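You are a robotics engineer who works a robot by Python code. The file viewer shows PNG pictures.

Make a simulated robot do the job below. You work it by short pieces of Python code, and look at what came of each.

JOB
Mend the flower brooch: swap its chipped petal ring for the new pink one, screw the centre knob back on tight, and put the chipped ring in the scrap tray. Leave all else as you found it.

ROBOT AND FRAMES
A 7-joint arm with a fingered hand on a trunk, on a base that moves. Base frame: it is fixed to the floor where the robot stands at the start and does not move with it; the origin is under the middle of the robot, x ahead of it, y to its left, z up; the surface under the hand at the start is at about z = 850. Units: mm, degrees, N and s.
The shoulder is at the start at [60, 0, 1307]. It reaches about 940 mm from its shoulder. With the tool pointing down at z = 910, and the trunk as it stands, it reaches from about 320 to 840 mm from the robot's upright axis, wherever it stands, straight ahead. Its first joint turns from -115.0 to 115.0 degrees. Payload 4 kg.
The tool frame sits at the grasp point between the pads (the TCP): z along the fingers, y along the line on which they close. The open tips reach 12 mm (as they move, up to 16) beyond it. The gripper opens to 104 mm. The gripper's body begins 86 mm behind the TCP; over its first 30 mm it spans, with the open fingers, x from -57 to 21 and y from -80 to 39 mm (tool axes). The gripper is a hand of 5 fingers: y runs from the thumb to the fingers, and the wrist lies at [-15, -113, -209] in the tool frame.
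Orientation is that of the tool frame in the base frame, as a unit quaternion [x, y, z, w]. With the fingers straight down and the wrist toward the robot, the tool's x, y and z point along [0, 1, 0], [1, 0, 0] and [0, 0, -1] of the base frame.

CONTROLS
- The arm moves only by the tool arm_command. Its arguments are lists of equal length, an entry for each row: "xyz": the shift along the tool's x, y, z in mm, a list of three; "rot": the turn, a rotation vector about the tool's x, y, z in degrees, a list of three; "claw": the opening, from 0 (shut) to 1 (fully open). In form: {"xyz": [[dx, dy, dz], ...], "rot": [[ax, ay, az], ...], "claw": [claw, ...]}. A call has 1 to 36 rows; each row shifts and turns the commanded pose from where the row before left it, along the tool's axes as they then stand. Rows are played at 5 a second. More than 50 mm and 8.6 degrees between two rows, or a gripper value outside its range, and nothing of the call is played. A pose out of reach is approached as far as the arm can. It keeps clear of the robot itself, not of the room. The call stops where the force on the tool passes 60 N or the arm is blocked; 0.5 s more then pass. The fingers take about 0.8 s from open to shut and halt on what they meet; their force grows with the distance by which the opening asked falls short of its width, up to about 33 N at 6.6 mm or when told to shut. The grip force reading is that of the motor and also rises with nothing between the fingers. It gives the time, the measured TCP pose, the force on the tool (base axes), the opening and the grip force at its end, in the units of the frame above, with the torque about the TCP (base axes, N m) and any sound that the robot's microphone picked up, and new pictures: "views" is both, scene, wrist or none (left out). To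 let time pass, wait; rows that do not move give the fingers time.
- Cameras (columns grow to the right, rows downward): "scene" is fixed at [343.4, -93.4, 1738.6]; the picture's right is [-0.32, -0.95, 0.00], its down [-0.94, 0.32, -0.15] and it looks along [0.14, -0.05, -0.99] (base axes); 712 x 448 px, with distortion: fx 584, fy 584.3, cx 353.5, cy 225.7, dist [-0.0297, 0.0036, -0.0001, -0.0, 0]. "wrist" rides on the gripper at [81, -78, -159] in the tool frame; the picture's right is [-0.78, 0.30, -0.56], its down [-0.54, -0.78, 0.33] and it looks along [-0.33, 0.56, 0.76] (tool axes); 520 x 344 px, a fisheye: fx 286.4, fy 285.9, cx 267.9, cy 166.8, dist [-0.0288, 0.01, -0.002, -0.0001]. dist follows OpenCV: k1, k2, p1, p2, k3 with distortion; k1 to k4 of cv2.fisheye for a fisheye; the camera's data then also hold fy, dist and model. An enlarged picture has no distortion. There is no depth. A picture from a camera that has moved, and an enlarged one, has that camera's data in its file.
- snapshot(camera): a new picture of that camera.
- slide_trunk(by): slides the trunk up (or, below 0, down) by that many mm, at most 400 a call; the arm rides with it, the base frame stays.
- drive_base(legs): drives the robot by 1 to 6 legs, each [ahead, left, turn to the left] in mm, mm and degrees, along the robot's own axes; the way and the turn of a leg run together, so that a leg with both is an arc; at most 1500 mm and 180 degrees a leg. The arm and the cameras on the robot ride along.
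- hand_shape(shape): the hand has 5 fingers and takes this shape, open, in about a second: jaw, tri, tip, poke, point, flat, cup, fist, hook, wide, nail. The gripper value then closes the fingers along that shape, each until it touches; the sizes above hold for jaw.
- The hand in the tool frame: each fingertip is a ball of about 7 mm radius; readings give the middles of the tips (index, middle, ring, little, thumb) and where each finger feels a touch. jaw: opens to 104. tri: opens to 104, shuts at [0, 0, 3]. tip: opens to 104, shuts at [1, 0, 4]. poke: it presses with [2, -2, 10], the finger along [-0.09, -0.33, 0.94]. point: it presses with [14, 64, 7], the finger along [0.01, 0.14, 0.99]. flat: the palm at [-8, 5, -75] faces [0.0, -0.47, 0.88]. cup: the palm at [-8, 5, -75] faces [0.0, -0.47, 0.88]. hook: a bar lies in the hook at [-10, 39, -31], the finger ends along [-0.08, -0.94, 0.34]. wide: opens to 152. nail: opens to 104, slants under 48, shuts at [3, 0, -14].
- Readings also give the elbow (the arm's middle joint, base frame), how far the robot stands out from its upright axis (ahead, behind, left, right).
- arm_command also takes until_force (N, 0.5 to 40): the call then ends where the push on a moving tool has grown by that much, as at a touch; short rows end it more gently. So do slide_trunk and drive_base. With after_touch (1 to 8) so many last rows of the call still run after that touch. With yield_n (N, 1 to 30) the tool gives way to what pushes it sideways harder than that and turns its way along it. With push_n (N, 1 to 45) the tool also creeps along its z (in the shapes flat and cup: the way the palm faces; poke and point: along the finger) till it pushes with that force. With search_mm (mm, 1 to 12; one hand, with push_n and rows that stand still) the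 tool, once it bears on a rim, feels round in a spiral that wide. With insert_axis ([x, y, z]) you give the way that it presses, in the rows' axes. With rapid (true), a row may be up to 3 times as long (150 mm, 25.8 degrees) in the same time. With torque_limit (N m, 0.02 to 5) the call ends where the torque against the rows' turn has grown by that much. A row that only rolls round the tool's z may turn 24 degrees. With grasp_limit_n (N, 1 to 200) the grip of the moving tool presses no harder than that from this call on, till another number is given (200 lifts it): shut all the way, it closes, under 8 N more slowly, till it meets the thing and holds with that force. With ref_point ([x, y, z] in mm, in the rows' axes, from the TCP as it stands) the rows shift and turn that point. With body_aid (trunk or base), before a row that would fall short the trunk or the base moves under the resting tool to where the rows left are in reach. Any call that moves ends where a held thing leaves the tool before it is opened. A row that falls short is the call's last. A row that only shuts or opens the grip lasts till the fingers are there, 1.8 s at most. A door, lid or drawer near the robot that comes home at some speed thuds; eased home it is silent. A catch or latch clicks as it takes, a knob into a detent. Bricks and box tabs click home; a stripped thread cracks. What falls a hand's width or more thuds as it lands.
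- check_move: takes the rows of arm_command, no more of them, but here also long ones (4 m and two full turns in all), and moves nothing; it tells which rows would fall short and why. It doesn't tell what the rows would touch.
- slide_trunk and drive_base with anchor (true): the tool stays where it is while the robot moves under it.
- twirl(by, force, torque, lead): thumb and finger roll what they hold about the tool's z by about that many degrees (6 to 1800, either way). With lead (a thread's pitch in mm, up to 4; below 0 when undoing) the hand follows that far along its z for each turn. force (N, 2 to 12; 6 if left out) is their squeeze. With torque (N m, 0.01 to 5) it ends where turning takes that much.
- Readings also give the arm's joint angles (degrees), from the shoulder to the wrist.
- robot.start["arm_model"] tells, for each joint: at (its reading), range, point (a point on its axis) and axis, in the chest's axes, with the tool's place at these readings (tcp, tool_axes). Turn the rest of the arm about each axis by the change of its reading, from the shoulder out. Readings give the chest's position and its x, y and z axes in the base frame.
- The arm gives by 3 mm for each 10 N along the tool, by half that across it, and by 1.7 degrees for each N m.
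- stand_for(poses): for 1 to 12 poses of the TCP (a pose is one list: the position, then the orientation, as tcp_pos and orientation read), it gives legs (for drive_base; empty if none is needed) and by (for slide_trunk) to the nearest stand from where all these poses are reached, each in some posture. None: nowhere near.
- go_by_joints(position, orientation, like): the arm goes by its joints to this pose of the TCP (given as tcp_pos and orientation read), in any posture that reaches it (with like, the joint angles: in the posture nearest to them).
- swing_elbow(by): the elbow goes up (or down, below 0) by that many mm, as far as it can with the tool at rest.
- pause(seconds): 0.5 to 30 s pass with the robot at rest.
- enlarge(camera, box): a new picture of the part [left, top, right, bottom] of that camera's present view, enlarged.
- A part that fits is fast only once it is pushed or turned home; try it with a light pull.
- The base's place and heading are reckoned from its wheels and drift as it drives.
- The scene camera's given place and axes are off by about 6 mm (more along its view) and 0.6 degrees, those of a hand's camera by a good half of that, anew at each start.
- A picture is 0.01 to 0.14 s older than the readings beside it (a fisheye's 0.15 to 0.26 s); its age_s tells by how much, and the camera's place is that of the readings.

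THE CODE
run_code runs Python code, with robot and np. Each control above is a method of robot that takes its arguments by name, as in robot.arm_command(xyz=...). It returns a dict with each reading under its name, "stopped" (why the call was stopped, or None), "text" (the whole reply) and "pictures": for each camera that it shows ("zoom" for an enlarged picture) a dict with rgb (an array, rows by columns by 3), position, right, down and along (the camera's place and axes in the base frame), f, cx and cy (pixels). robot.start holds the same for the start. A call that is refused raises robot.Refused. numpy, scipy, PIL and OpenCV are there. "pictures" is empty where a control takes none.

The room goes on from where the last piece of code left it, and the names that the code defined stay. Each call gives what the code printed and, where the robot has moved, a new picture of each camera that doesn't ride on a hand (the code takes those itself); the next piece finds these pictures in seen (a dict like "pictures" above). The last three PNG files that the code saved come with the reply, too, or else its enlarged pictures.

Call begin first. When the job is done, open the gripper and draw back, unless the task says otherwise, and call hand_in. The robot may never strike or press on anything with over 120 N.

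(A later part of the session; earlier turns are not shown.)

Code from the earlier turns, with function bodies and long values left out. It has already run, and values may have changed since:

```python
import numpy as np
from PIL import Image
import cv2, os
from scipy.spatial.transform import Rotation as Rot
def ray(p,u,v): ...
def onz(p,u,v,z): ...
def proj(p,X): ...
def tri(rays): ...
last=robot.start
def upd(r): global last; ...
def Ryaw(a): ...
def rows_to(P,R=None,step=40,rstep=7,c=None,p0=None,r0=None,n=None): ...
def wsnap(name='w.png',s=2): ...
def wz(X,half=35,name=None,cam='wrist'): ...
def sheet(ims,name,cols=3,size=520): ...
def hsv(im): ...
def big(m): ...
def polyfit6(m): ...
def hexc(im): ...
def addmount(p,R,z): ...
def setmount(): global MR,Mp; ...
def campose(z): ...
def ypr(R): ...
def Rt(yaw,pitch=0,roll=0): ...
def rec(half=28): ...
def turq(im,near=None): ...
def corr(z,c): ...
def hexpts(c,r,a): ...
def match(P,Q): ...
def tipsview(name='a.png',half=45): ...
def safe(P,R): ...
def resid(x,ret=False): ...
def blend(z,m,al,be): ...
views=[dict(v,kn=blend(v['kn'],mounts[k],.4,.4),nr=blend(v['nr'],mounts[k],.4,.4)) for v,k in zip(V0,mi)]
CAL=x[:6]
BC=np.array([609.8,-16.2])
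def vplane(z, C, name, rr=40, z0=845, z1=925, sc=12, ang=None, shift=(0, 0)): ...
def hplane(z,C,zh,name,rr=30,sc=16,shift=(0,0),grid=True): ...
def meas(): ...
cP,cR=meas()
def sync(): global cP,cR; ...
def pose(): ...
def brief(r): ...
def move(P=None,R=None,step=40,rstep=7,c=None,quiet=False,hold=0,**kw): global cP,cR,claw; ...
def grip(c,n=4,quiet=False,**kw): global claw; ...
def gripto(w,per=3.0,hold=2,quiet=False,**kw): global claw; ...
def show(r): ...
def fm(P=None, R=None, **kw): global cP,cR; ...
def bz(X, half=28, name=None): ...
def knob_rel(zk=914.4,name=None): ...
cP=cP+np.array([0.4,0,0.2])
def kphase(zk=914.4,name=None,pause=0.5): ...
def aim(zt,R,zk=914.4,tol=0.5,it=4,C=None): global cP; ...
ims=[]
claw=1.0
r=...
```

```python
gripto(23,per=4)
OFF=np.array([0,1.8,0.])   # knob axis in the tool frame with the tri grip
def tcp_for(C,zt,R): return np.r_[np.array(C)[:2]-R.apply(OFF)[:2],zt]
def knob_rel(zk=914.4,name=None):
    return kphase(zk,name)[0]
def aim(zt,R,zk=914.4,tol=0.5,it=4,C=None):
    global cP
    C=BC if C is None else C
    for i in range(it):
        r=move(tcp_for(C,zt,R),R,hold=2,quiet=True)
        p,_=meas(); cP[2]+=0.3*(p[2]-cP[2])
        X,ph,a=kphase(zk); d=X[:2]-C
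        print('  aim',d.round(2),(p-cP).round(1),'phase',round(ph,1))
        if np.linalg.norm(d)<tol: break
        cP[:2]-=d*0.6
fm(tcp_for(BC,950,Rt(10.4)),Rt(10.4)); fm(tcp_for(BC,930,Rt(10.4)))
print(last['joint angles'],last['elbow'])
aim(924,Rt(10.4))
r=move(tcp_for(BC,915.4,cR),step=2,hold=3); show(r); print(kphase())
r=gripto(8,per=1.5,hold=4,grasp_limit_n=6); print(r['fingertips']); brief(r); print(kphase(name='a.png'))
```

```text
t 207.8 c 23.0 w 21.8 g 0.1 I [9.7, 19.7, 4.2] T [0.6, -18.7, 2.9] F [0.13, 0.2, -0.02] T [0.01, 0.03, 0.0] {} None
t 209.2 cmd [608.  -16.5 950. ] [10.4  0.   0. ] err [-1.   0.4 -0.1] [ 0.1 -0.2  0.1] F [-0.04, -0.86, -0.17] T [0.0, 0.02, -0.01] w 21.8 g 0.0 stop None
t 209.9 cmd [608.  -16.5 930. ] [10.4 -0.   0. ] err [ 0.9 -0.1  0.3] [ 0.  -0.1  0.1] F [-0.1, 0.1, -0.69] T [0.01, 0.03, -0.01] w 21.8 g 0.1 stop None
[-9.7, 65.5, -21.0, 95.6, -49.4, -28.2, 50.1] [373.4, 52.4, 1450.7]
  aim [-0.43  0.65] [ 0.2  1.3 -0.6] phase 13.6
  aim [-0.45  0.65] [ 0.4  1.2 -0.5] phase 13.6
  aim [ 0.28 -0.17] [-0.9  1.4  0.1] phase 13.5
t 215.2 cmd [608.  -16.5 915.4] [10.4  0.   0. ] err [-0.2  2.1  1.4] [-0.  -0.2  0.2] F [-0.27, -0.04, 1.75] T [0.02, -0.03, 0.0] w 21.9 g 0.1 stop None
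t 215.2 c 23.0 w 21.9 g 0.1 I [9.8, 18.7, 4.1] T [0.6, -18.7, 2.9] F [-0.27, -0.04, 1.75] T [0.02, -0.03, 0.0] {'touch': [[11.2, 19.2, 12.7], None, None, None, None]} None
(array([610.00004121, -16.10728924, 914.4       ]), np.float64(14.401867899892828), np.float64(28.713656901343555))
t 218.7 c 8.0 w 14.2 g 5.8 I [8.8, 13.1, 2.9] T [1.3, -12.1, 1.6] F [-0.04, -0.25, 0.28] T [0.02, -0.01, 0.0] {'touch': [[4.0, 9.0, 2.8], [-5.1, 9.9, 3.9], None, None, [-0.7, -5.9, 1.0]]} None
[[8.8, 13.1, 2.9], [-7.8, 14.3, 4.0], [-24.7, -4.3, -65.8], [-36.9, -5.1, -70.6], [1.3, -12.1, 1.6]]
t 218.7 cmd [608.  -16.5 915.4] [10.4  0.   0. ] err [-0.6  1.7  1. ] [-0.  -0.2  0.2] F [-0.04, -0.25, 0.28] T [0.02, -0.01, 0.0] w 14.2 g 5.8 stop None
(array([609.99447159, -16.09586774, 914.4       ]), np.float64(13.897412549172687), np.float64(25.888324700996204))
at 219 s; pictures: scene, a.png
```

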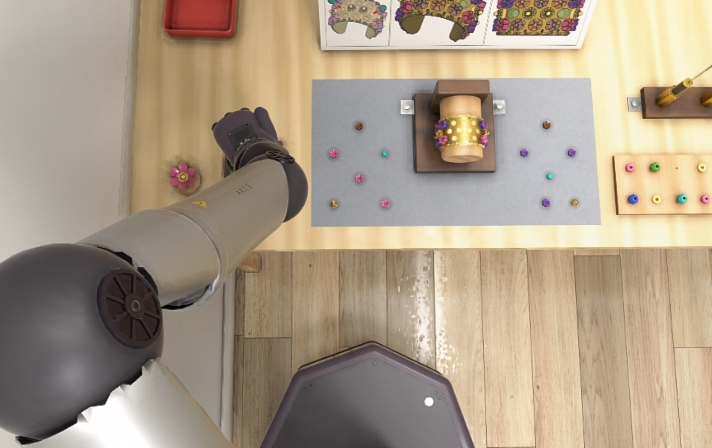

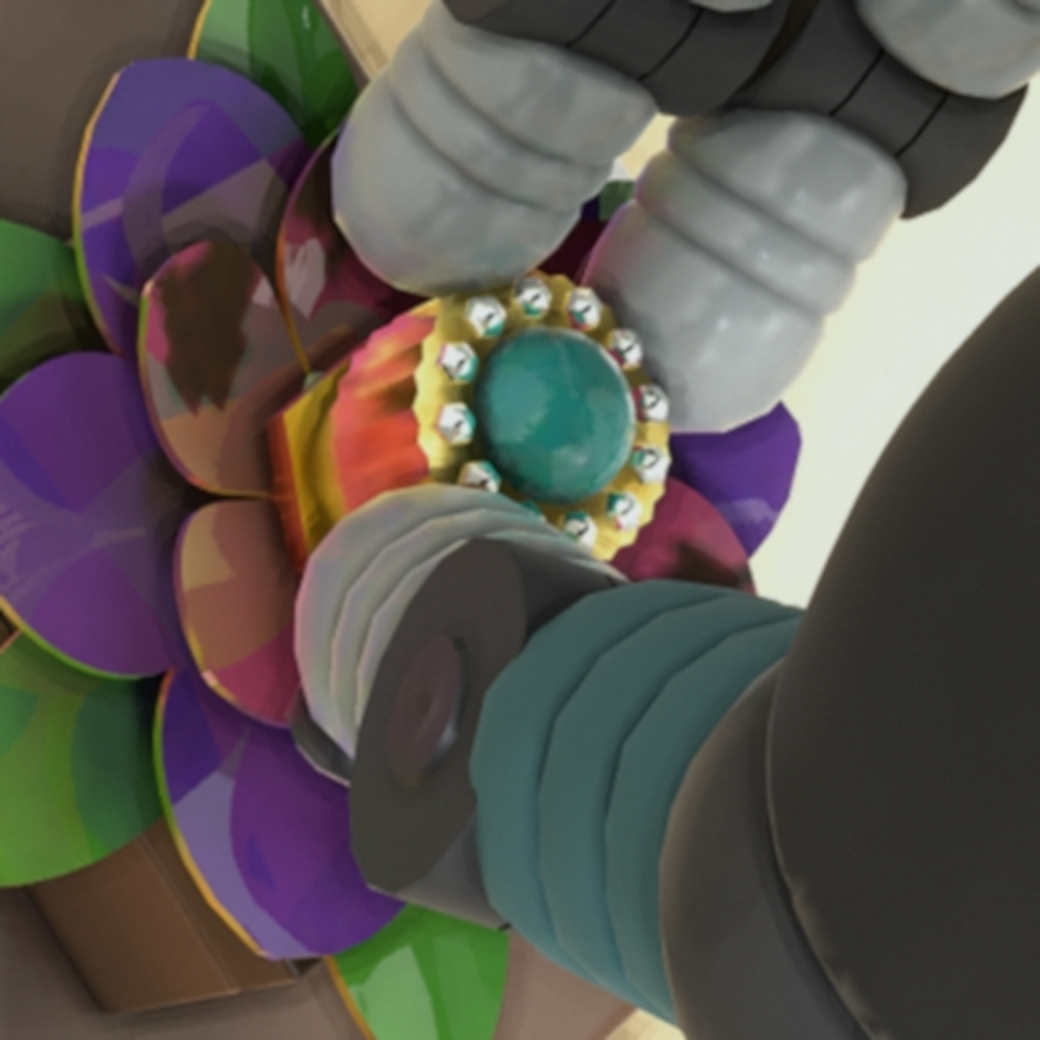

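```python
OFF=np.array([-0.3,2.1,0.])
def axisxy(): return (cP+cR.apply(OFF))[:2]
AX=axisxy(); print(AX)
r=gripto(5,per=1.5,hold=4,grasp_limit_n=12); print(r['fingertips']); print(kphase())
ims=[]
def turnto(y,dz=0,rstep=2,hold=2,**kw):
    # turn about the knob's axis
    global cP,cR
    y0=ypr(cR)[0]; n=int(max(1,np.ceil(abs(y-y0)/rstep)))
    rows=dict(xyz=[[0,0,-dz/n]]*n+[[0,0,0]]*hold,rot=[[0,0,-(y-y0)/n]]*n+[[0,0,0]]*hold,claw=[claw]*(n+hold))
    A=cP+cR.apply(OFF)
    r=upd(robot.arm_command(**rows,ref_point=[float(v) for v in OFF],**kw))
    if r['stopped']: sync()
    else:
        cR=cR*Rot.from_euler('z',-(y-y0),degrees=True); cP=A-cR.apply(OFF)+[0,0,dz]
    return r
for y in (16,22,28,34):
    r=turnto(y); show(r); X,ph,a=kphase(); print(y,X.round(1),round(ph,1),round(a,1))
    ims.append(bz([BC[0],BC[1],905],32)['rgb'])
    if np.linalg.norm(X[:2]-BC)>2.2: break
sheet(ims,'a.png',2)
```

```text
[610.14922718 -16.4409157 ]
t 220.6 c 5.0 w 13.6 g 11.3 I [8.7, 12.5, 2.9] T [-0.1, -10.4, 2.1] F [0.04, -0.1, 0.01] T [-0.03, -0.01, -0.03] {'touch': [[4.7, 7.5, 2.7], [-6.0, 10.4, 3.6], None, None, [-1.0, -5.3, 1.5]]} None
[[8.7, 12.5, 2.9], [-8.8, 14.4, 3.7], [-24.7, -4.3, -65.8], [-36.9, -5.1, -70.6], [-0.1, -10.4, 2.1]]
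(array([610.63957535, -16.64057264, 914.4       ]), np.float64(14.03382416104705), np.float64(25.378773289312694))
t 222.2 c 5.0 w 13.5 g 11.2 I [8.3, 11.8, 3.1] T [1.3, -11.6, 2.6] F [0.37, -0.82, -0.05] T [-0.02, 0.01, -0.03] {'touch': [[5.0, 8.0, 2.7], [-6.2, 9.9, 3.9], None, None, [-1.1, -4.9, 2.3]]} None
16 [610.3 -16.4 914.4] 15.5 26.7
t 224.2 c 5.0 w 12.0 g 11.7 I [9.1, 11.4, 3.3] T [1.3, -11.6, 2.6] F [-1.24, -0.09, 1.2] T [-0.05, -0.03, -0.06] {'touch': [[5.2, 7.3, 2.5], [-6.4, 9.9, 2.6], None, None, [1.0, -6.5, 2.2]]} None
22 [610.1 -16.4 914.4] 16.5 24.6
t 225.8 c 5.0 w 12.0 g 12.3 I [9.1, 11.4, 3.3] T [1.3, -11.6, 2.6] F [-1.36, 0.07, 0.53] T [-0.01, 0.01, -0.07] {'touch': [[5.5, 7.3, 3.6], [-6.8, 8.2, 4.2], None, None, [-0.4, -4.7, 2.0]]} None
28 [610.5 -16.6 914.4] 17.1 23.0
t 227.6 c 5.0 w 12.8 g 12.0 I [8.1, 10.7, 2.7] T [1.3, -11.6, 2.6] F [-1.53, 0.24, 2.01] T [-0.05, 0.02, -0.06] {'touch': [[3.9, 9.5, 3.2], [-7.3, 9.1, 4.1], None, None, [0.5, -4.6, 1.4]]} None
34 [610.9 -17.  914.4] 17.1 21.4
at 228 s; pictures: scene, a.png
```

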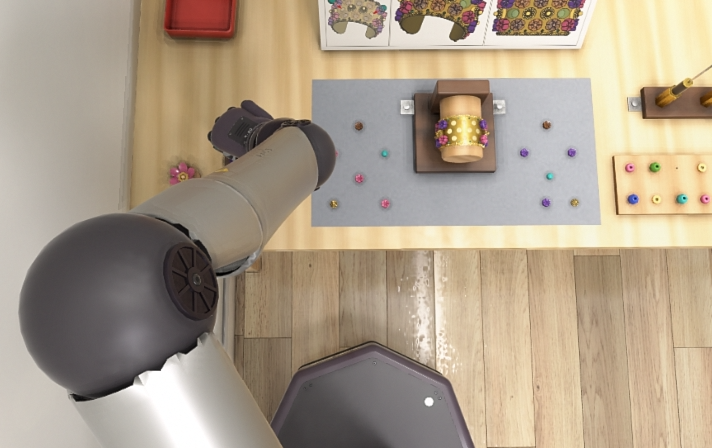

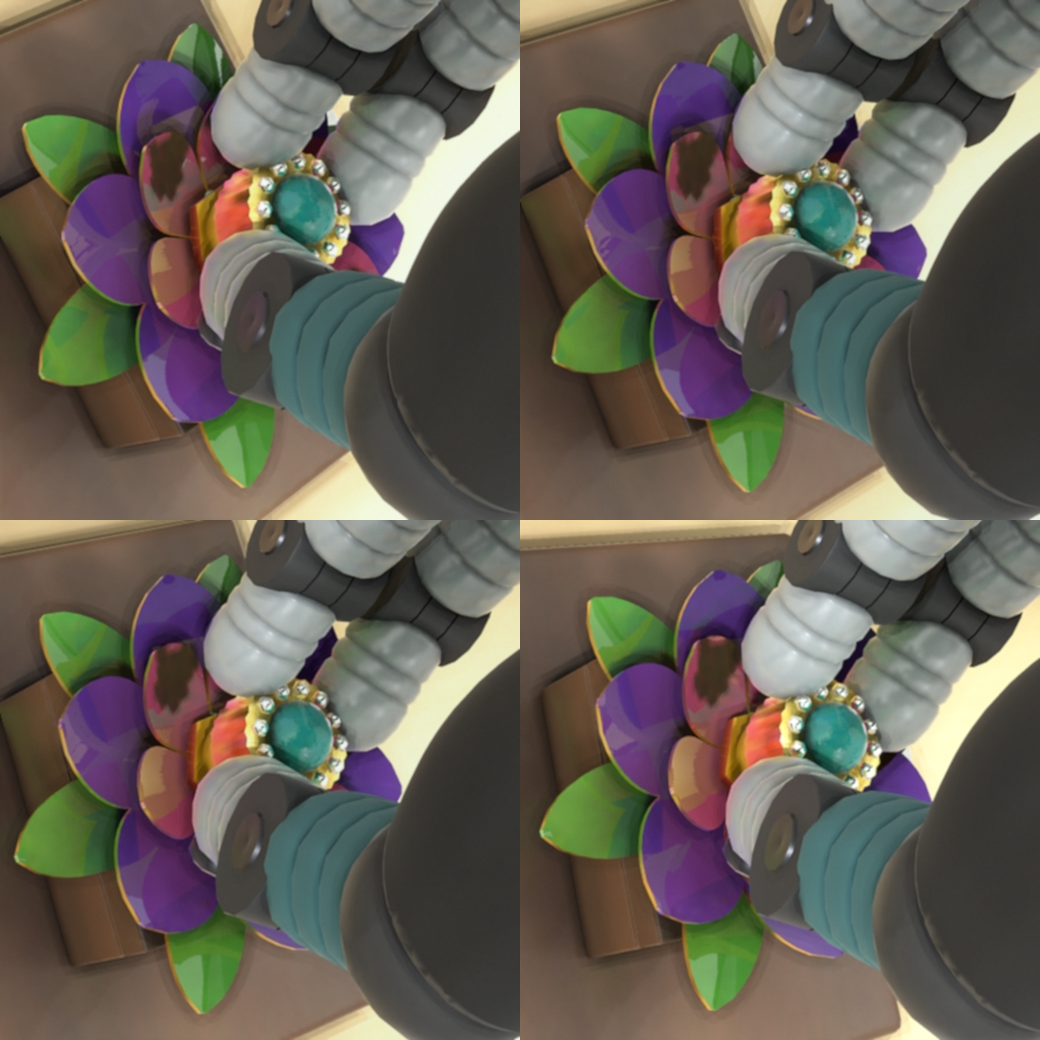

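```python
r=gripto(0,per=1.5,hold=5,grasp_limit_n=20); print(r['fingertips']); print(kphase())
ims=[]
for y in (40,46,52,58):
    r=turnto(y,hold=3); show(r); X,ph,a=kphase(); print(y,X.round(1),round(ph,1),round(a,1))
    ims.append(bz([BC[0],BC[1],905],32)['rgb'])
    if np.linalg.norm(X[:2]-BC)>2.5: break
sheet(ims,'a.png',2)
```

```text
t 230.1 c 0.0 w 11.3 g 20.0 I [8.0, 10.2, 3.1] T [-0.4, -10.6, 2.7] F [-0.82, -0.05, 1.76] T [0.01, -0.04, -0.08] {'touch': [[5.1, 7.8, 2.9], [-5.1, 9.4, 3.8], None, None, [-0.3, -5.0, 2.5]]} None
[[8.0, 10.2, 3.1], [-8.9, 13.8, 3.1], [-24.7, -4.3, -65.8], [-36.9, -5.1, -70.6], [-0.4, -10.6, 2.7]]
(array([611.22434137, -16.35240367, 914.4       ]), np.float64(18.185156247114676), np.float64(20.28939736474924))
t 232.0 c 0.0 w 11.6 g 19.8 I [8.6, 10.6, 2.6] T [0.5, -9.8, 2.0] F [0.79, 0.1, 0.04] T [0.01, -0.05, -0.16] {'touch': [[4.6, 7.7, 3.1], [-4.5, 10.0, 5.0], None, None, [0.4, -5.7, 2.8]]} None
40 [611.  -15.7 914.4] 19.1 18.1
t 233.8 c 0.0 w 10.9 g 20.4 I [8.0, 11.7, 3.1] T [1.3, -9.3, 2.4] F [0.09, 0.4, 0.21] T [-0.01, -0.03, -0.11] {'touch': [[5.0, 9.2, 3.2], [-5.5, 10.2, 5.7], None, None, [0.6, -5.3, 2.2]]} None
46 [610.7 -15.8 914.4] 19.1 18.3
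t 235.7 c 0.0 w 12.6 g 20.1 I [8.8, 9.9, 2.5] T [0.9, -9.9, 1.4] F [-0.13, -1.45, -0.06] T [-0.01, -0.03, -0.14] {'touch': [[4.1, 7.0, 2.0], [-6.6, 10.0, 5.0], None, None, [-0.4, -4.7, 2.7]]} None
52 [610.7 -16.  914.4] 25.9 16.2
t 237.6 c 0.0 w 11.3 g 20.2 I [9.3, 11.2, 2.7] T [-0.1, -9.3, 1.8] F [0.67, -0.36, -0.2] T [-0.02, -0.03, -0.19] {'touch': [[4.0, 7.0, 2.8], [-7.0, 9.7, 5.7], None, None, [-1.0, -4.8, 2.2]]} None
58 [610.6 -16.  914.4] 2.8 16.5
at 238 s; pictures: scene, a.png
```

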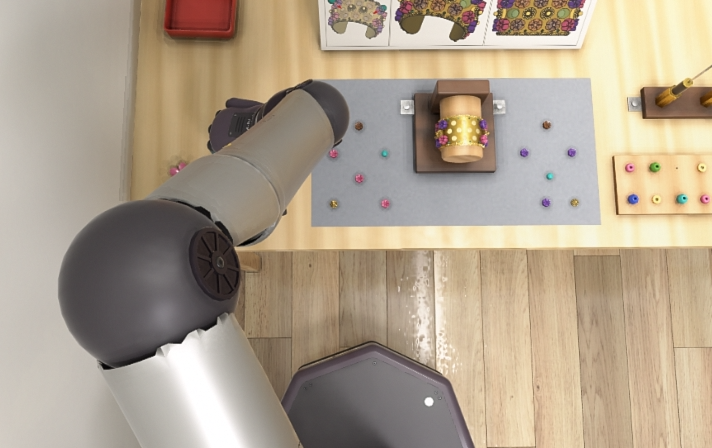

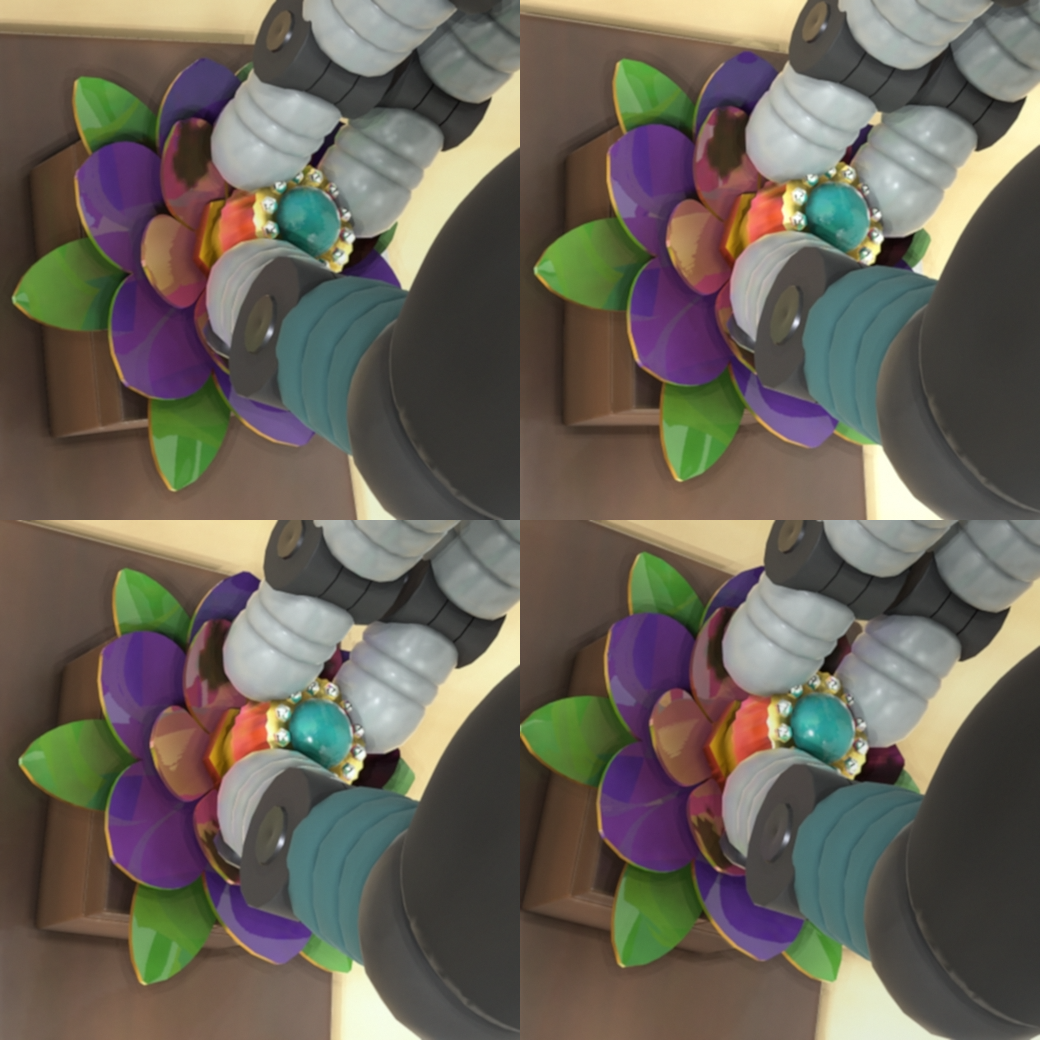

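```python
ims=[]
for y in (70,82,94,106):
    r=turnto(y,hold=3,dz=0.04); show(r); X,ph,a=kphase(); print(y,X.round(1),round(ph,1),round(a,1))
    ims.append(bz([BC[0],BC[1],905],32)['rgb'])
    if np.linalg.norm(X[:2]-BC)>2.5: break
sheet(ims,'a.png',2); print(last['joint angles'],last['elbow'])
```

```text
t 240.2 c 0.0 w 11.2 g 20.3 I [9.2, 10.4, 3.3] T [-0.9, -10.1, 1.8] F [-1.75, -1.46, 2.03] T [-0.02, -0.03, -0.11] {'touch': [[4.2, 6.2, 2.6], [-5.8, 9.7, 3.7], None, None, [-1.1, -5.2, 1.8]]} None
70 [610.5 -16.1 914.4] 15.9 16.1
t 242.6 c 0.0 w 11.5 g 20.2 I [7.7, 10.2, 3.3] T [-0.9, -10.1, 1.8] F [-0.95, -2.35, -0.17] T [-0.02, -0.03, -0.15] {'touch': [[5.7, 8.0, 2.6], [-6.0, 10.1, 4.3], None, None, [-0.9, -5.2, 1.9]]} None
82 [610.6 -16.3 914.4] 27.1 15.2
t 245.2 c 0.0 w 11.6 g 19.8 I [7.7, 10.2, 3.3] T [-0.9, -10.1, 1.8] F [-0.91, -2.31, 0.36] T [-0.05, -0.01, -0.14] {'touch': [[5.3, 8.3, 3.4], [-6.1, 10.1, 4.0], None, None, [-1.0, -3.9, 2.0]]} None
94 [610.6 -16.1 914.4] 9.2 14.8
t 247.9 c 0.0 w 11.5 g 20.3 I [7.7, 10.2, 3.3] T [-0.9, -10.1, 1.8] F [-0.77, -2.69, 0.3] T [-0.07, 0.0, -0.12] {'touch': [[3.8, 7.7, 3.1], [-5.7, 9.9, 2.8], None, None, [-0.9, -5.2, 1.6]]} None
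106 [610.5 -15.8 914.4] 21.5 15.0
[-1.2, 84.3, -29.5, 51.1, -115.7, -80.8, 35.5] [408.6, 7.5, 1338.1]
at 248 s; pictures: scene, a.png
```

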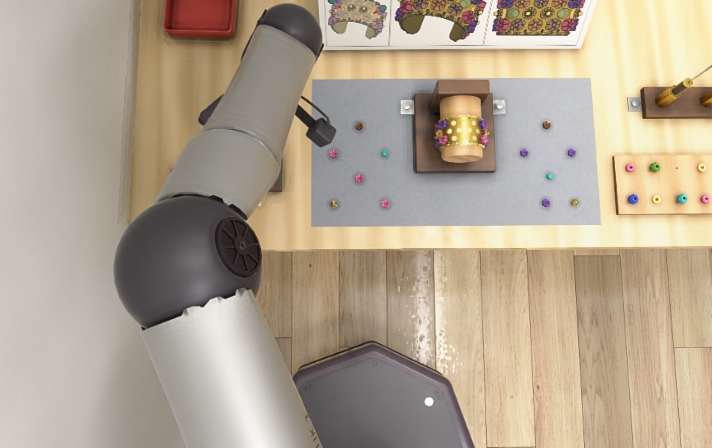

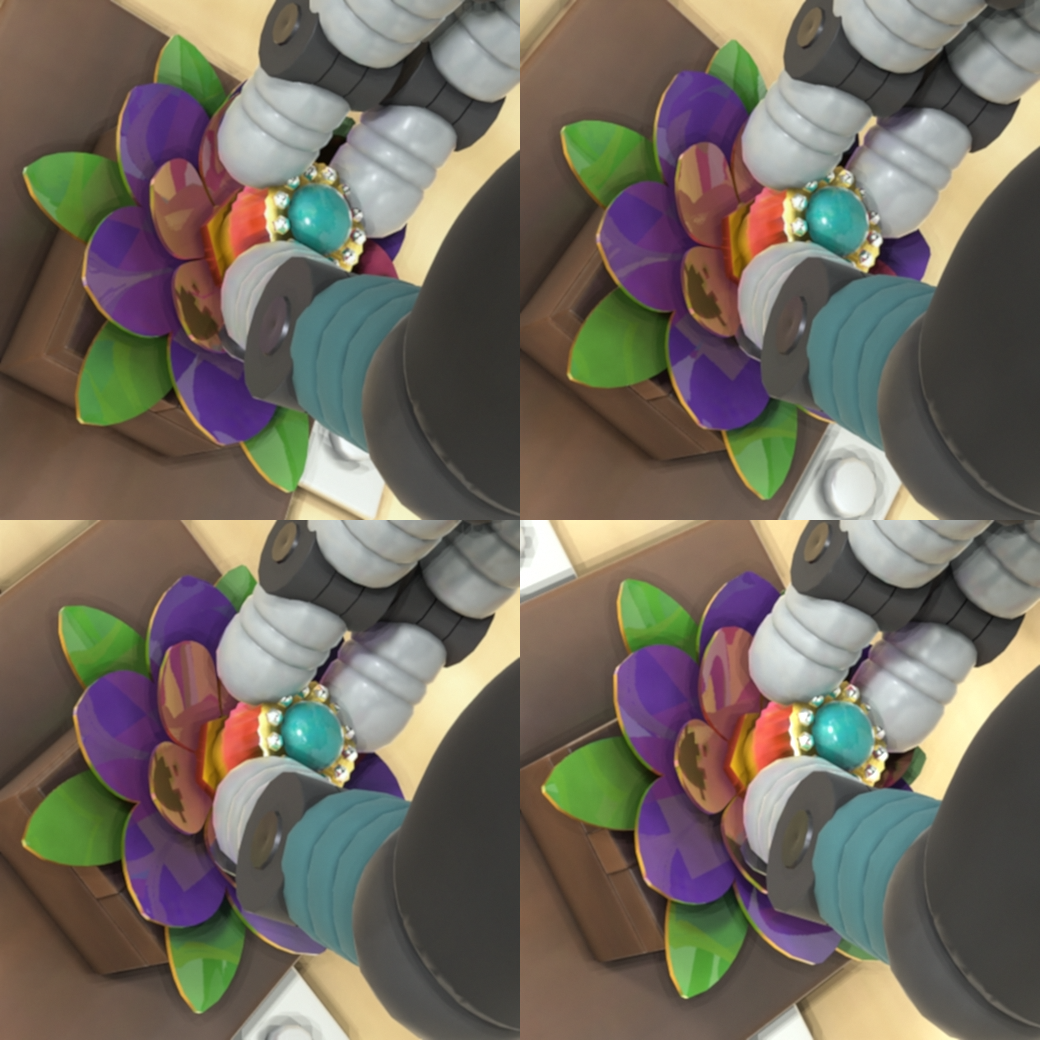

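```python
for y in (118,130):
    r=turnto(y,hold=3,dz=0.04); show(r); X,ph,a=kphase(); print(y,X.round(1),round(ph,1),round(a,1))
print(last['joint angles'],last['elbow'])
turned=86.
def release(w=21):
    gripto(10,per=2,hold=2,quiet=True); return gripto(w,per=1.2,hold=2)
r=release(); print(kphase())
move(cP+[0,0,9],step=3,hold=1)
r=turnto(10.4,rstep=7); brief(r)
aim(925,Rt(10.4))
zref1=bz([BC[0],BC[1],905],32,'a.png'); print(last['joint angles'],last['elbow'])
```

```text
t 250.3 c 0.0 w 11.5 g 20.1 I [7.7, 10.2, 3.3] T [-0.9, -10.1, 1.8] F [-0.6, -2.47, 1.9] T [-0.05, 0.01, -0.08] {'touch': [[3.6, 8.2, 2.0], [-6.9, 10.1, 2.9], None, None, [-1.1, -5.3, 2.9]]} None
118 [610.5 -15.5 914.4] 3.9 16.9
t 252.8 c 0.0 w 10.8 g 20.3 I [9.0, 10.3, 2.6] T [0.0, -10.5, 2.2] F [0.19, -2.38, 2.49] T [-0.05, 0.02, -0.08] {'touch': [[5.5, 8.1, 3.1], [-6.1, 9.8, 2.5], None, None, [-0.9, -5.3, 2.5]]} None
130 [609.8 -15.5 914.4] 17.0 18.2
[-1.4, 90.2, -32.0, 36.7, -124.4, -92.4, 25.3] [411.4, 9.2, 1302.9]
t 258.4 c 21.0 w 20.3 g 0.0 I [9.1, 16.0, 4.2] T [0.0, -17.9, 2.3] F [-0.11, -1.17, 0.87] T [-0.02, 0.01, 0.06] {'touch': [[13.0, 15.8, 11.6], None, None, None, None]} None
(array([607.26187167, -16.84057456, 914.4       ]), np.float64(16.761847262893298), np.float64(24.035497365506433))
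t 260.1 cmd [611.3 -18.2 924.6] [130.   0.   0.] err [ 0.7  0.7 -0.6] [-0.  -0.2 -0.1] F [-0.6, 0.0, -0.6] T [0.0, 0.01, -0.01] w 20.4 g 0.2 stop None
t 264.4 cmd [608.  -16.5 924.6] [10.4  0.   0. ] err [-0.4  0.8  0.2] [ 0.3 -0.   0.3] F [-0.26, -0.41, 0.31] T [-0.01, -0.01, 0.02] w 20.4 g 0.1 stop None
  aim [ 0.02 -0.15] [0.6 1.1 0. ] phase 15.2
[-10.0, 67.0, -21.1, 95.1, -47.7, -28.7, 49.3] [375.9, 53.6, 1448.4]
at 266 s; pictures: scene, a.png
```

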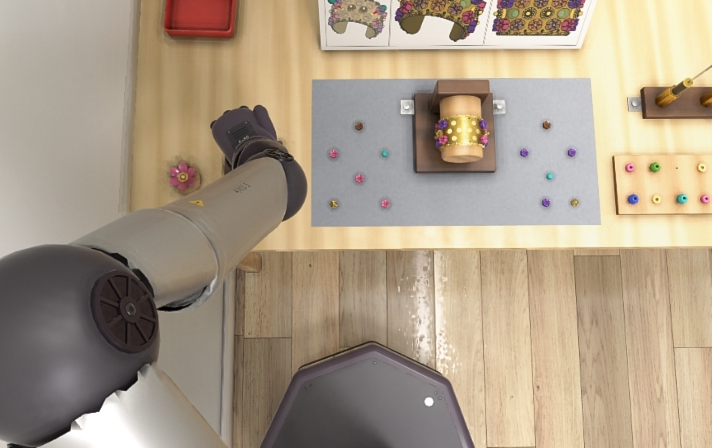

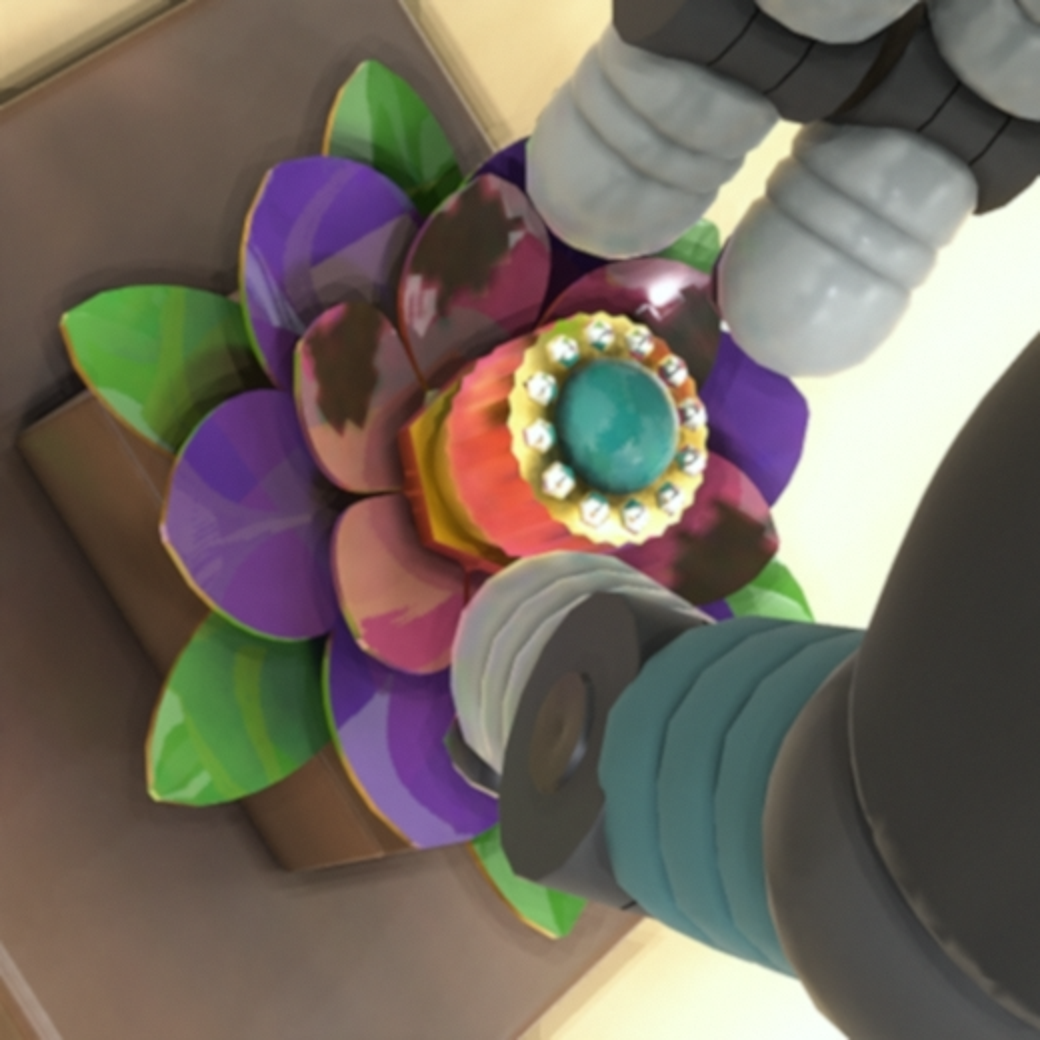

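```python
def rect(z,zh,C=None,rr=36,sc=8):
    return np.array(hplane(z,BC if C is None else C,zh,None,rr,sc,grid=False))
def colfeat(im):
    h=hsv(im)
    g=((h[...,0]>35)&(h[...,0]<70)&(h[...,1]>70)).astype('f4'); p=((h[...,0]>122)&(h[...,0]<150)&(h[...,1]>60)).astype('f4')
    return cv2.GaussianBlur(g-p,(0,0),1.5)
def shift_vs(z,zr,zh=894):
    a=colfeat(rect(zr,zh)); b=colfeat(rect(z,zh)); m=40
    res=cv2.matchTemplate(b,a[m:-m,m:-m],cv2.TM_CCOEFF_NORMED); _,mx,_,(u,v)=cv2.minMaxLoc(res)
    def sub(f0,f1,f2): return 0.5*(f0-f2)/(f0-2*f1+f2)
    uu,vv=float(u),float(v)
    if 0<u<2*m and 0<v<2*m: uu+=sub(*res[v,u-1:u+2]); vv+=sub(*res[v-1:v+2,u])
    return np.array([-(vv-m)/8,-(uu-m)/8]),mx
def knob_z(z,C):
    c,m=turq(z['rgb'],np.array([300,220])); o,d=ray(corr(z,CAL),*c)
    t=(np.array(C)-o[:2])@d[:2]/(d[:2]@d[:2]); X=o+t*d; return X[2],np.linalg.norm(X[:2]-C)
kz1=knob_z(zref1,BC)[0]; print(kz1)
def knob_rise():
    z=bz([BC[0],BC[1],905],32); s,mx=shift_vs(z,zref1); kz,lat=knob_z(z,BC+s)
    print('   brooch shift',s.round(2),'q',round(mx,2),'rise',round(kz-kz1,2),'lat',round(lat,2)); return kz-kz1,s,z
rise=0.0
def stroke(y0,y1,F,pitch=1.0,n=2):
    r=move(tcp_for(BC,915.3+rise,Rt(y0)),Rt(y0),step=2,hold=2,quiet=True)
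    r=gripto(8,per=1.5,hold=2,grasp_limit_n=6,quiet=True)
    r=gripto(0,per=2,hold=4,grasp_limit_n=F); X,ph,a=kphase(914.4+rise); print(y0,X.round(1),round(ph,1))
    for y in np.linspace(y0,y1,n+1)[1:]:
        r=turnto(y,hold=3,dz=pitch*(y1-y0)/n/360,rstep=2.5); X,ph,a=kphase(914.4+rise); print(round(y,1),X.round(1),round(ph,1),'F',r['mean force'] if 'mean force' in r else r['contact_force'],'T',r['wrist_torque'],'w',r['width'],r['stopped'])
        if np.linalg.norm(X[:2]-BC)>3: break
    return r
r=stroke(10.4,110.4,18,n=5)
z=bz([BC[0],BC[1],905],32,'a.png')
```

```text
914.4830025884543
t 271.4 c 0.0 w 13.0 g 12.5 I [8.0, 10.6, 3.1] T [0.5, -10.9, 2.1] F [0.17, -0.08, 0.4] T [0.01, 0.0, -0.04] {'touch': [[4.7, 7.9, 3.1], [-6.2, 9.8, 5.3], None, None, [0.0, -4.5, 2.8]]} None
10.4 [609.6 -16.3 914.4] 14.4
30.4 [609.1 -15.9 914.4] 25.3 F [1.9, -1.33, 2.32] T [0.01, -0.05, -0.06] w 11.5 None
50.4 [609.7 -16.7 914.4] 24.2 F [0.46, -0.2, 2.07] T [-0.01, -0.04, -0.02] w 11.8 None
70.4 [609.2 -16.5 914.4] 9.8 F [-0.1, -1.47, 2.54] T [0.08, -0.06, -0.05] w 11.7 None
90.4 [609.4 -16.9 914.4] 0.3 F [0.36, -1.69, 2.51] T [0.01, -0.01, -0.06] w 11.6 None
110.4 [609.7 -16.9 914.4] 21.3 F [-0.05, -1.74, 2.51] T [0.0, -0.01, -0.03] w 11.6 None
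at 286 s; pictures: scene, a.png
```

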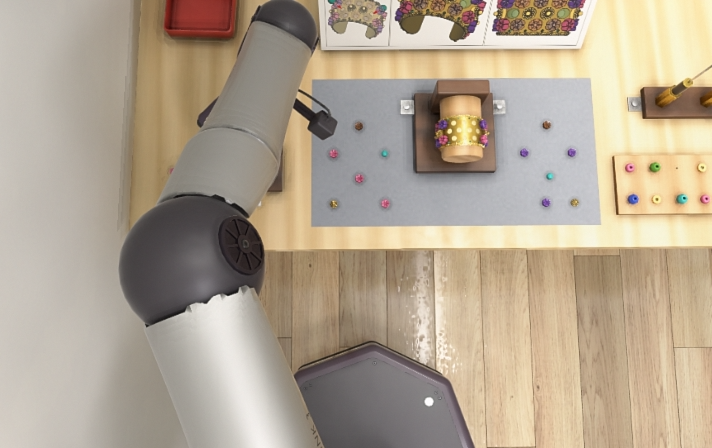

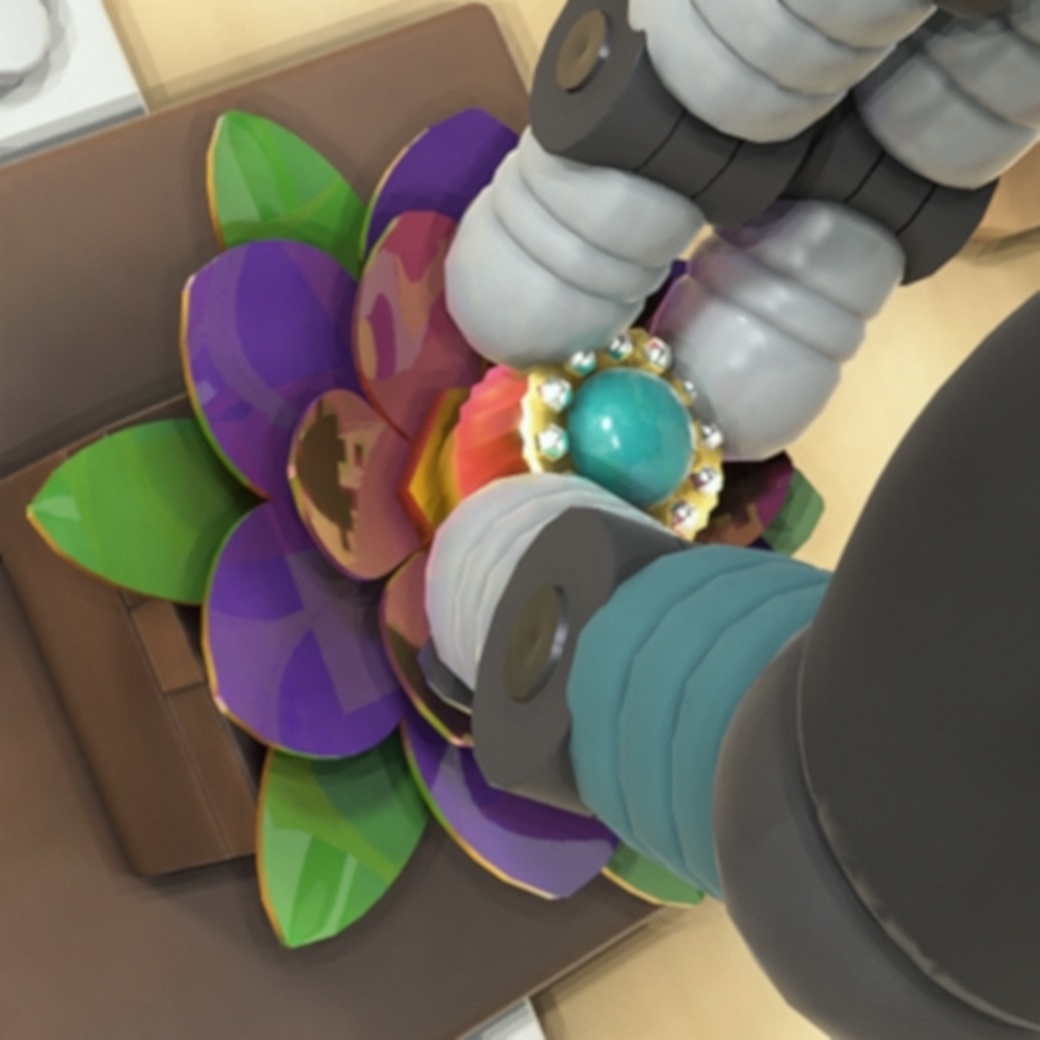

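```python
turned=92+97
def back(y0=10.4):
    gripto(10,per=2,hold=2,quiet=True); gripto(21,per=1.2,hold=2,quiet=True)
    move(cP+[0,0,9],step=3,hold=1,quiet=True)
    r=turnto(y0,rstep=7)
    aim(925+rise,Rt(y0),zk=914.4+rise)
    return knob_rise()
rs,s,z=back(); print(turned,rs)
Image.fromarray(z['rgb']).resize((1040,1040),Image.BICUBIC).save('a.png')
```

```text
aim [-0.14 -0.82] [-0.5  1.4 -0.2] phase 22.7
  aim [0.24 0.23] [-0.1  0.2  0.3] phase 22.7
   brooch shift [0.03 0.31] q 0.98 rise 0.36 lat 0.02
189 0.35698724016128836
at 299 s; pictures: scene, a.png
```

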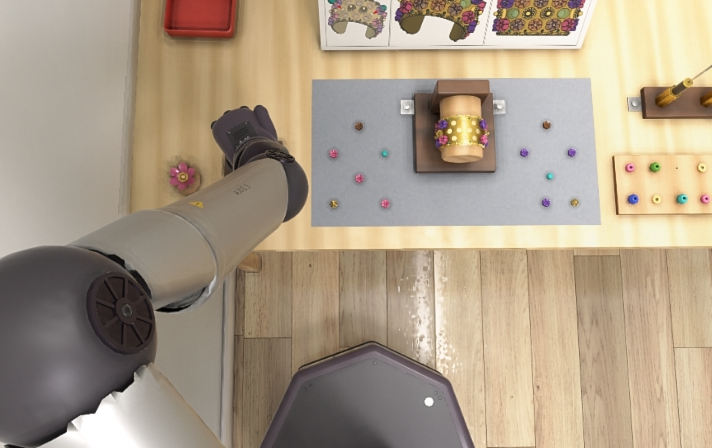

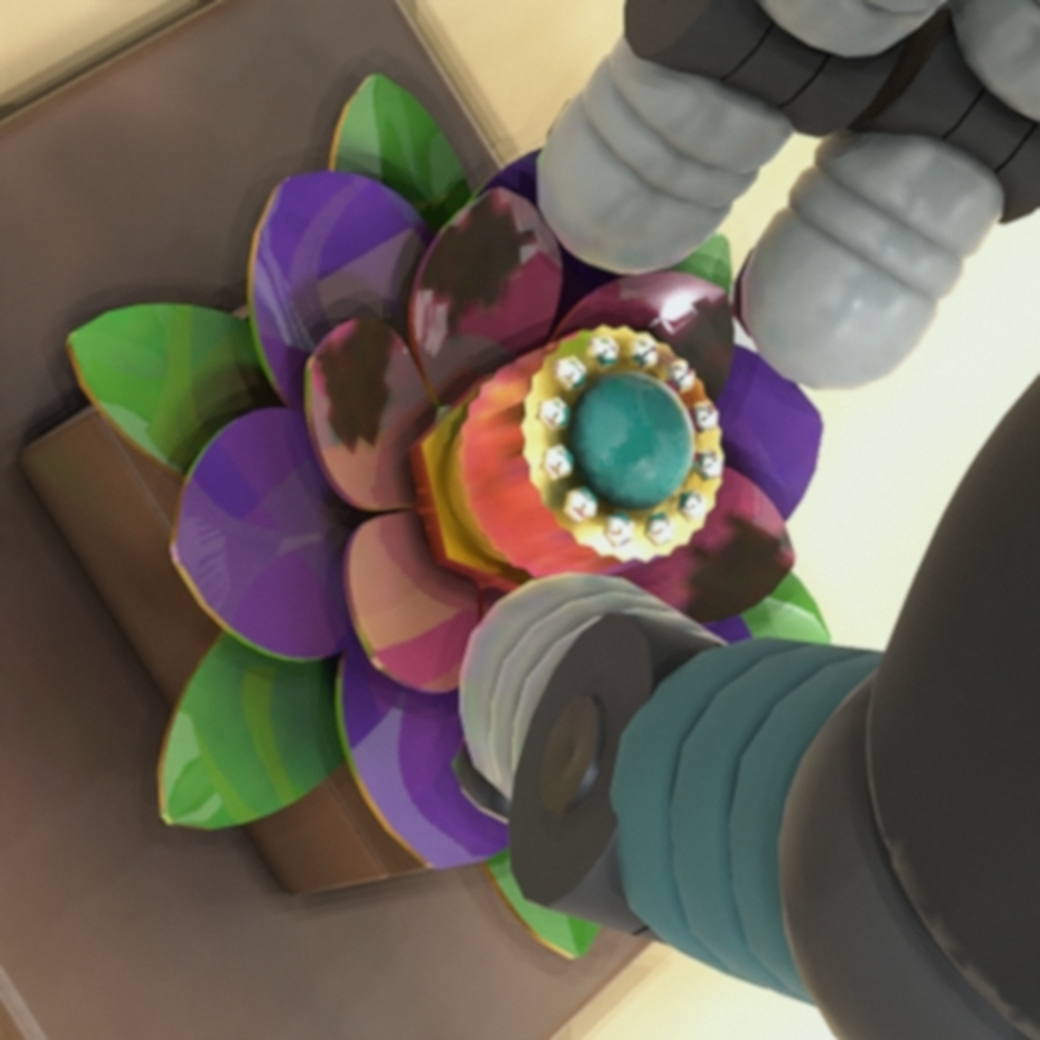

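```python
rise=0.36
def lifttest(h=2.5):
    upd(robot.pause(seconds=0.4)); za=bz([BC[0],BC[1],905],32)
    move(cP+[0,0,h],step=1.0,hold=2,quiet=True); upd(robot.pause(seconds=0.5)); zb=bz([BC[0],BC[1],905],32)
    q=dict(zb); 
    for k in ('position','right','down','along'): q[k]=za[k]
    s,mx=shift_vs(q,za); print('   lift: petals moved in view by',s.round(2),round(mx,2),'F',last['mean force'])
    return np.linalg.norm(s),za,zb
def cycle(F=12,pitch=1.3):
    global turned,rise
    r=stroke(10.4,110.4,F,pitch=pitch,n=2); turned+=98
    d,za,zb=lifttest()
    if d>0.9: sheet([za['rgb'],zb['rgb']],'a.png',2); return True
    move(cP+[0,0,-2.5],step=1.0,hold=2,quiet=True)
    rise+=pitch*98/360
    rs,s,z=back(); rise=rs; print('turned',turned,'rise',round(rs,2))
    sheet([za['rgb'],zb['rgb'],z['rgb']],'a.png',3)
    return False
for k in range(2):
    if cycle(): break
```

```text
t 304.9 c 0.0 w 13.8 g 12.3 I [7.5, 10.8, 2.0] T [0.0, -11.0, 1.6] F [0.3, 0.39, -0.06] T [0.0, -0.01, 0.05] {'touch': [[3.5, 8.2, 2.6], [-5.8, 9.9, 3.1], None, None, [0.0, -4.8, 2.0]]} None
10.4 [610.4 -16.6 914.8] 20.9
60.4 [610.3 -16.3 914.8] 8.5 F [-0.28, -0.19, 0.02] T [0.0, 0.02, 0.0] w 13.1 None
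110.4 [610.4 -15.8 914.8] 0.2 F [-0.31, -0.46, 1.25] T [0.01, 0.01, -0.01] w 13.9 None
Traceback (most recent call last):
  File "code39", line 21, in <module>
    if cycle(): break
       ~~~~~^^
  File "code39", line 13, in cycle
    d,za,zb=lifttest()
            ~~~~~~~~^^
  File "code39", line 4, in lifttest
    upd(robot.pause(seconds=0.4)); za=bz([BC[0],BC[1],905],32)
        ~~~~~~~~~~~^^^^^^^^^^^^^
Refused: 0.4 is not a number from 0.5 to 30
at 317 s; pictures: scene, 605_zoom.png, 609_zoom.png, 613_zoom.png
```

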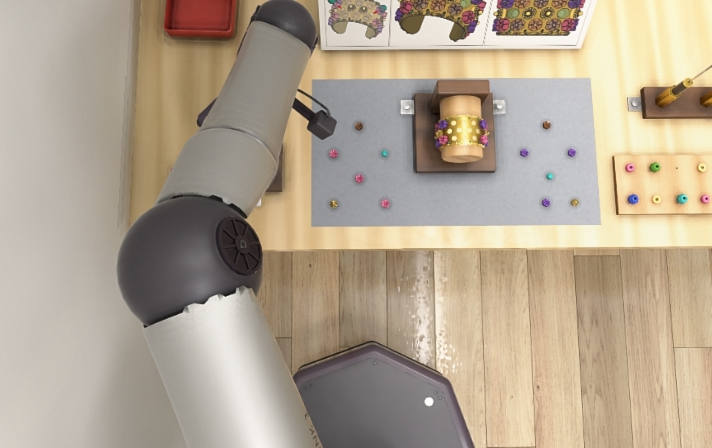

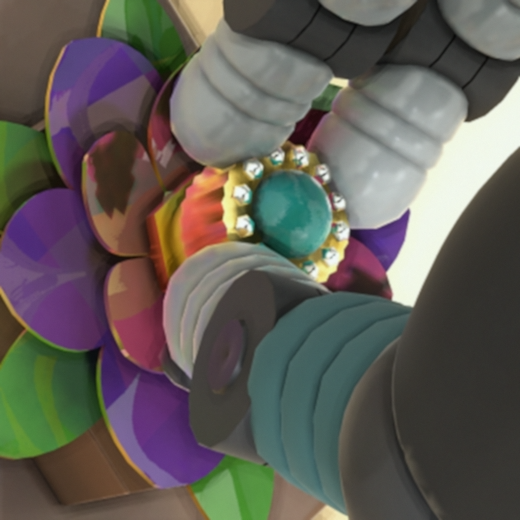

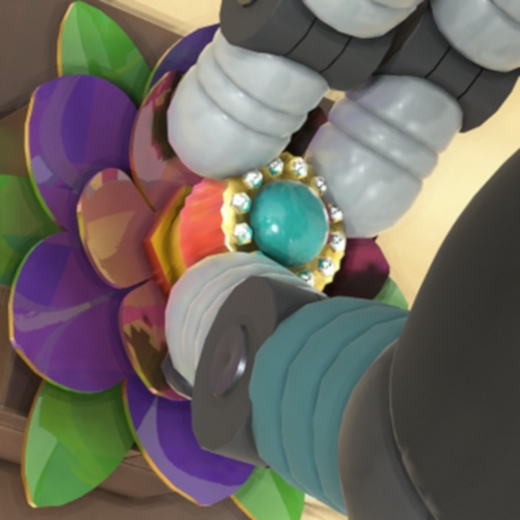

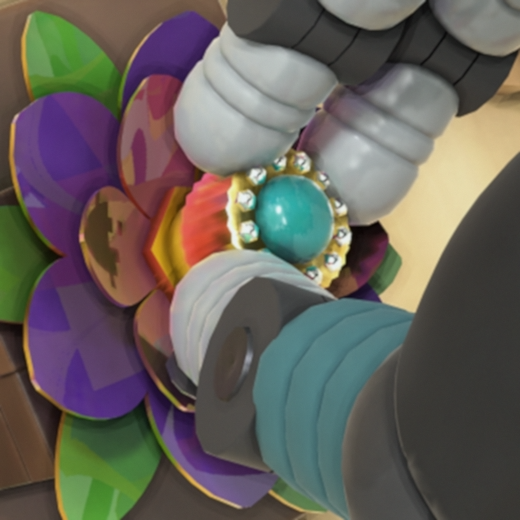

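```python
def lifttest(h=2.5):
    upd(robot.pause(seconds=0.5)); za=bz([BC[0],BC[1],905],32)
    move(cP+[0,0,h],step=1.0,hold=2,quiet=True); upd(robot.pause(seconds=0.5)); zb=bz([BC[0],BC[1],905],32)
    q=dict(zb)
    for k in ('position','right','down','along'): q[k]=za[k]
    s,mx=shift_vs(q,za); print('   lift: petals moved in view by',s.round(2),round(mx,2),'F',last['mean force'])
    return np.linalg.norm(s),za,zb
d,za,zb=lifttest(); sheet([za['rgb'],zb['rgb']],'a.png',2); print(turned)
```

```text
lift: petals moved in view by [-0.12 -0.04] 0.99 F [0.27, -0.8, -0.86]
287
at 319 s; pictures: scene, a.png
```

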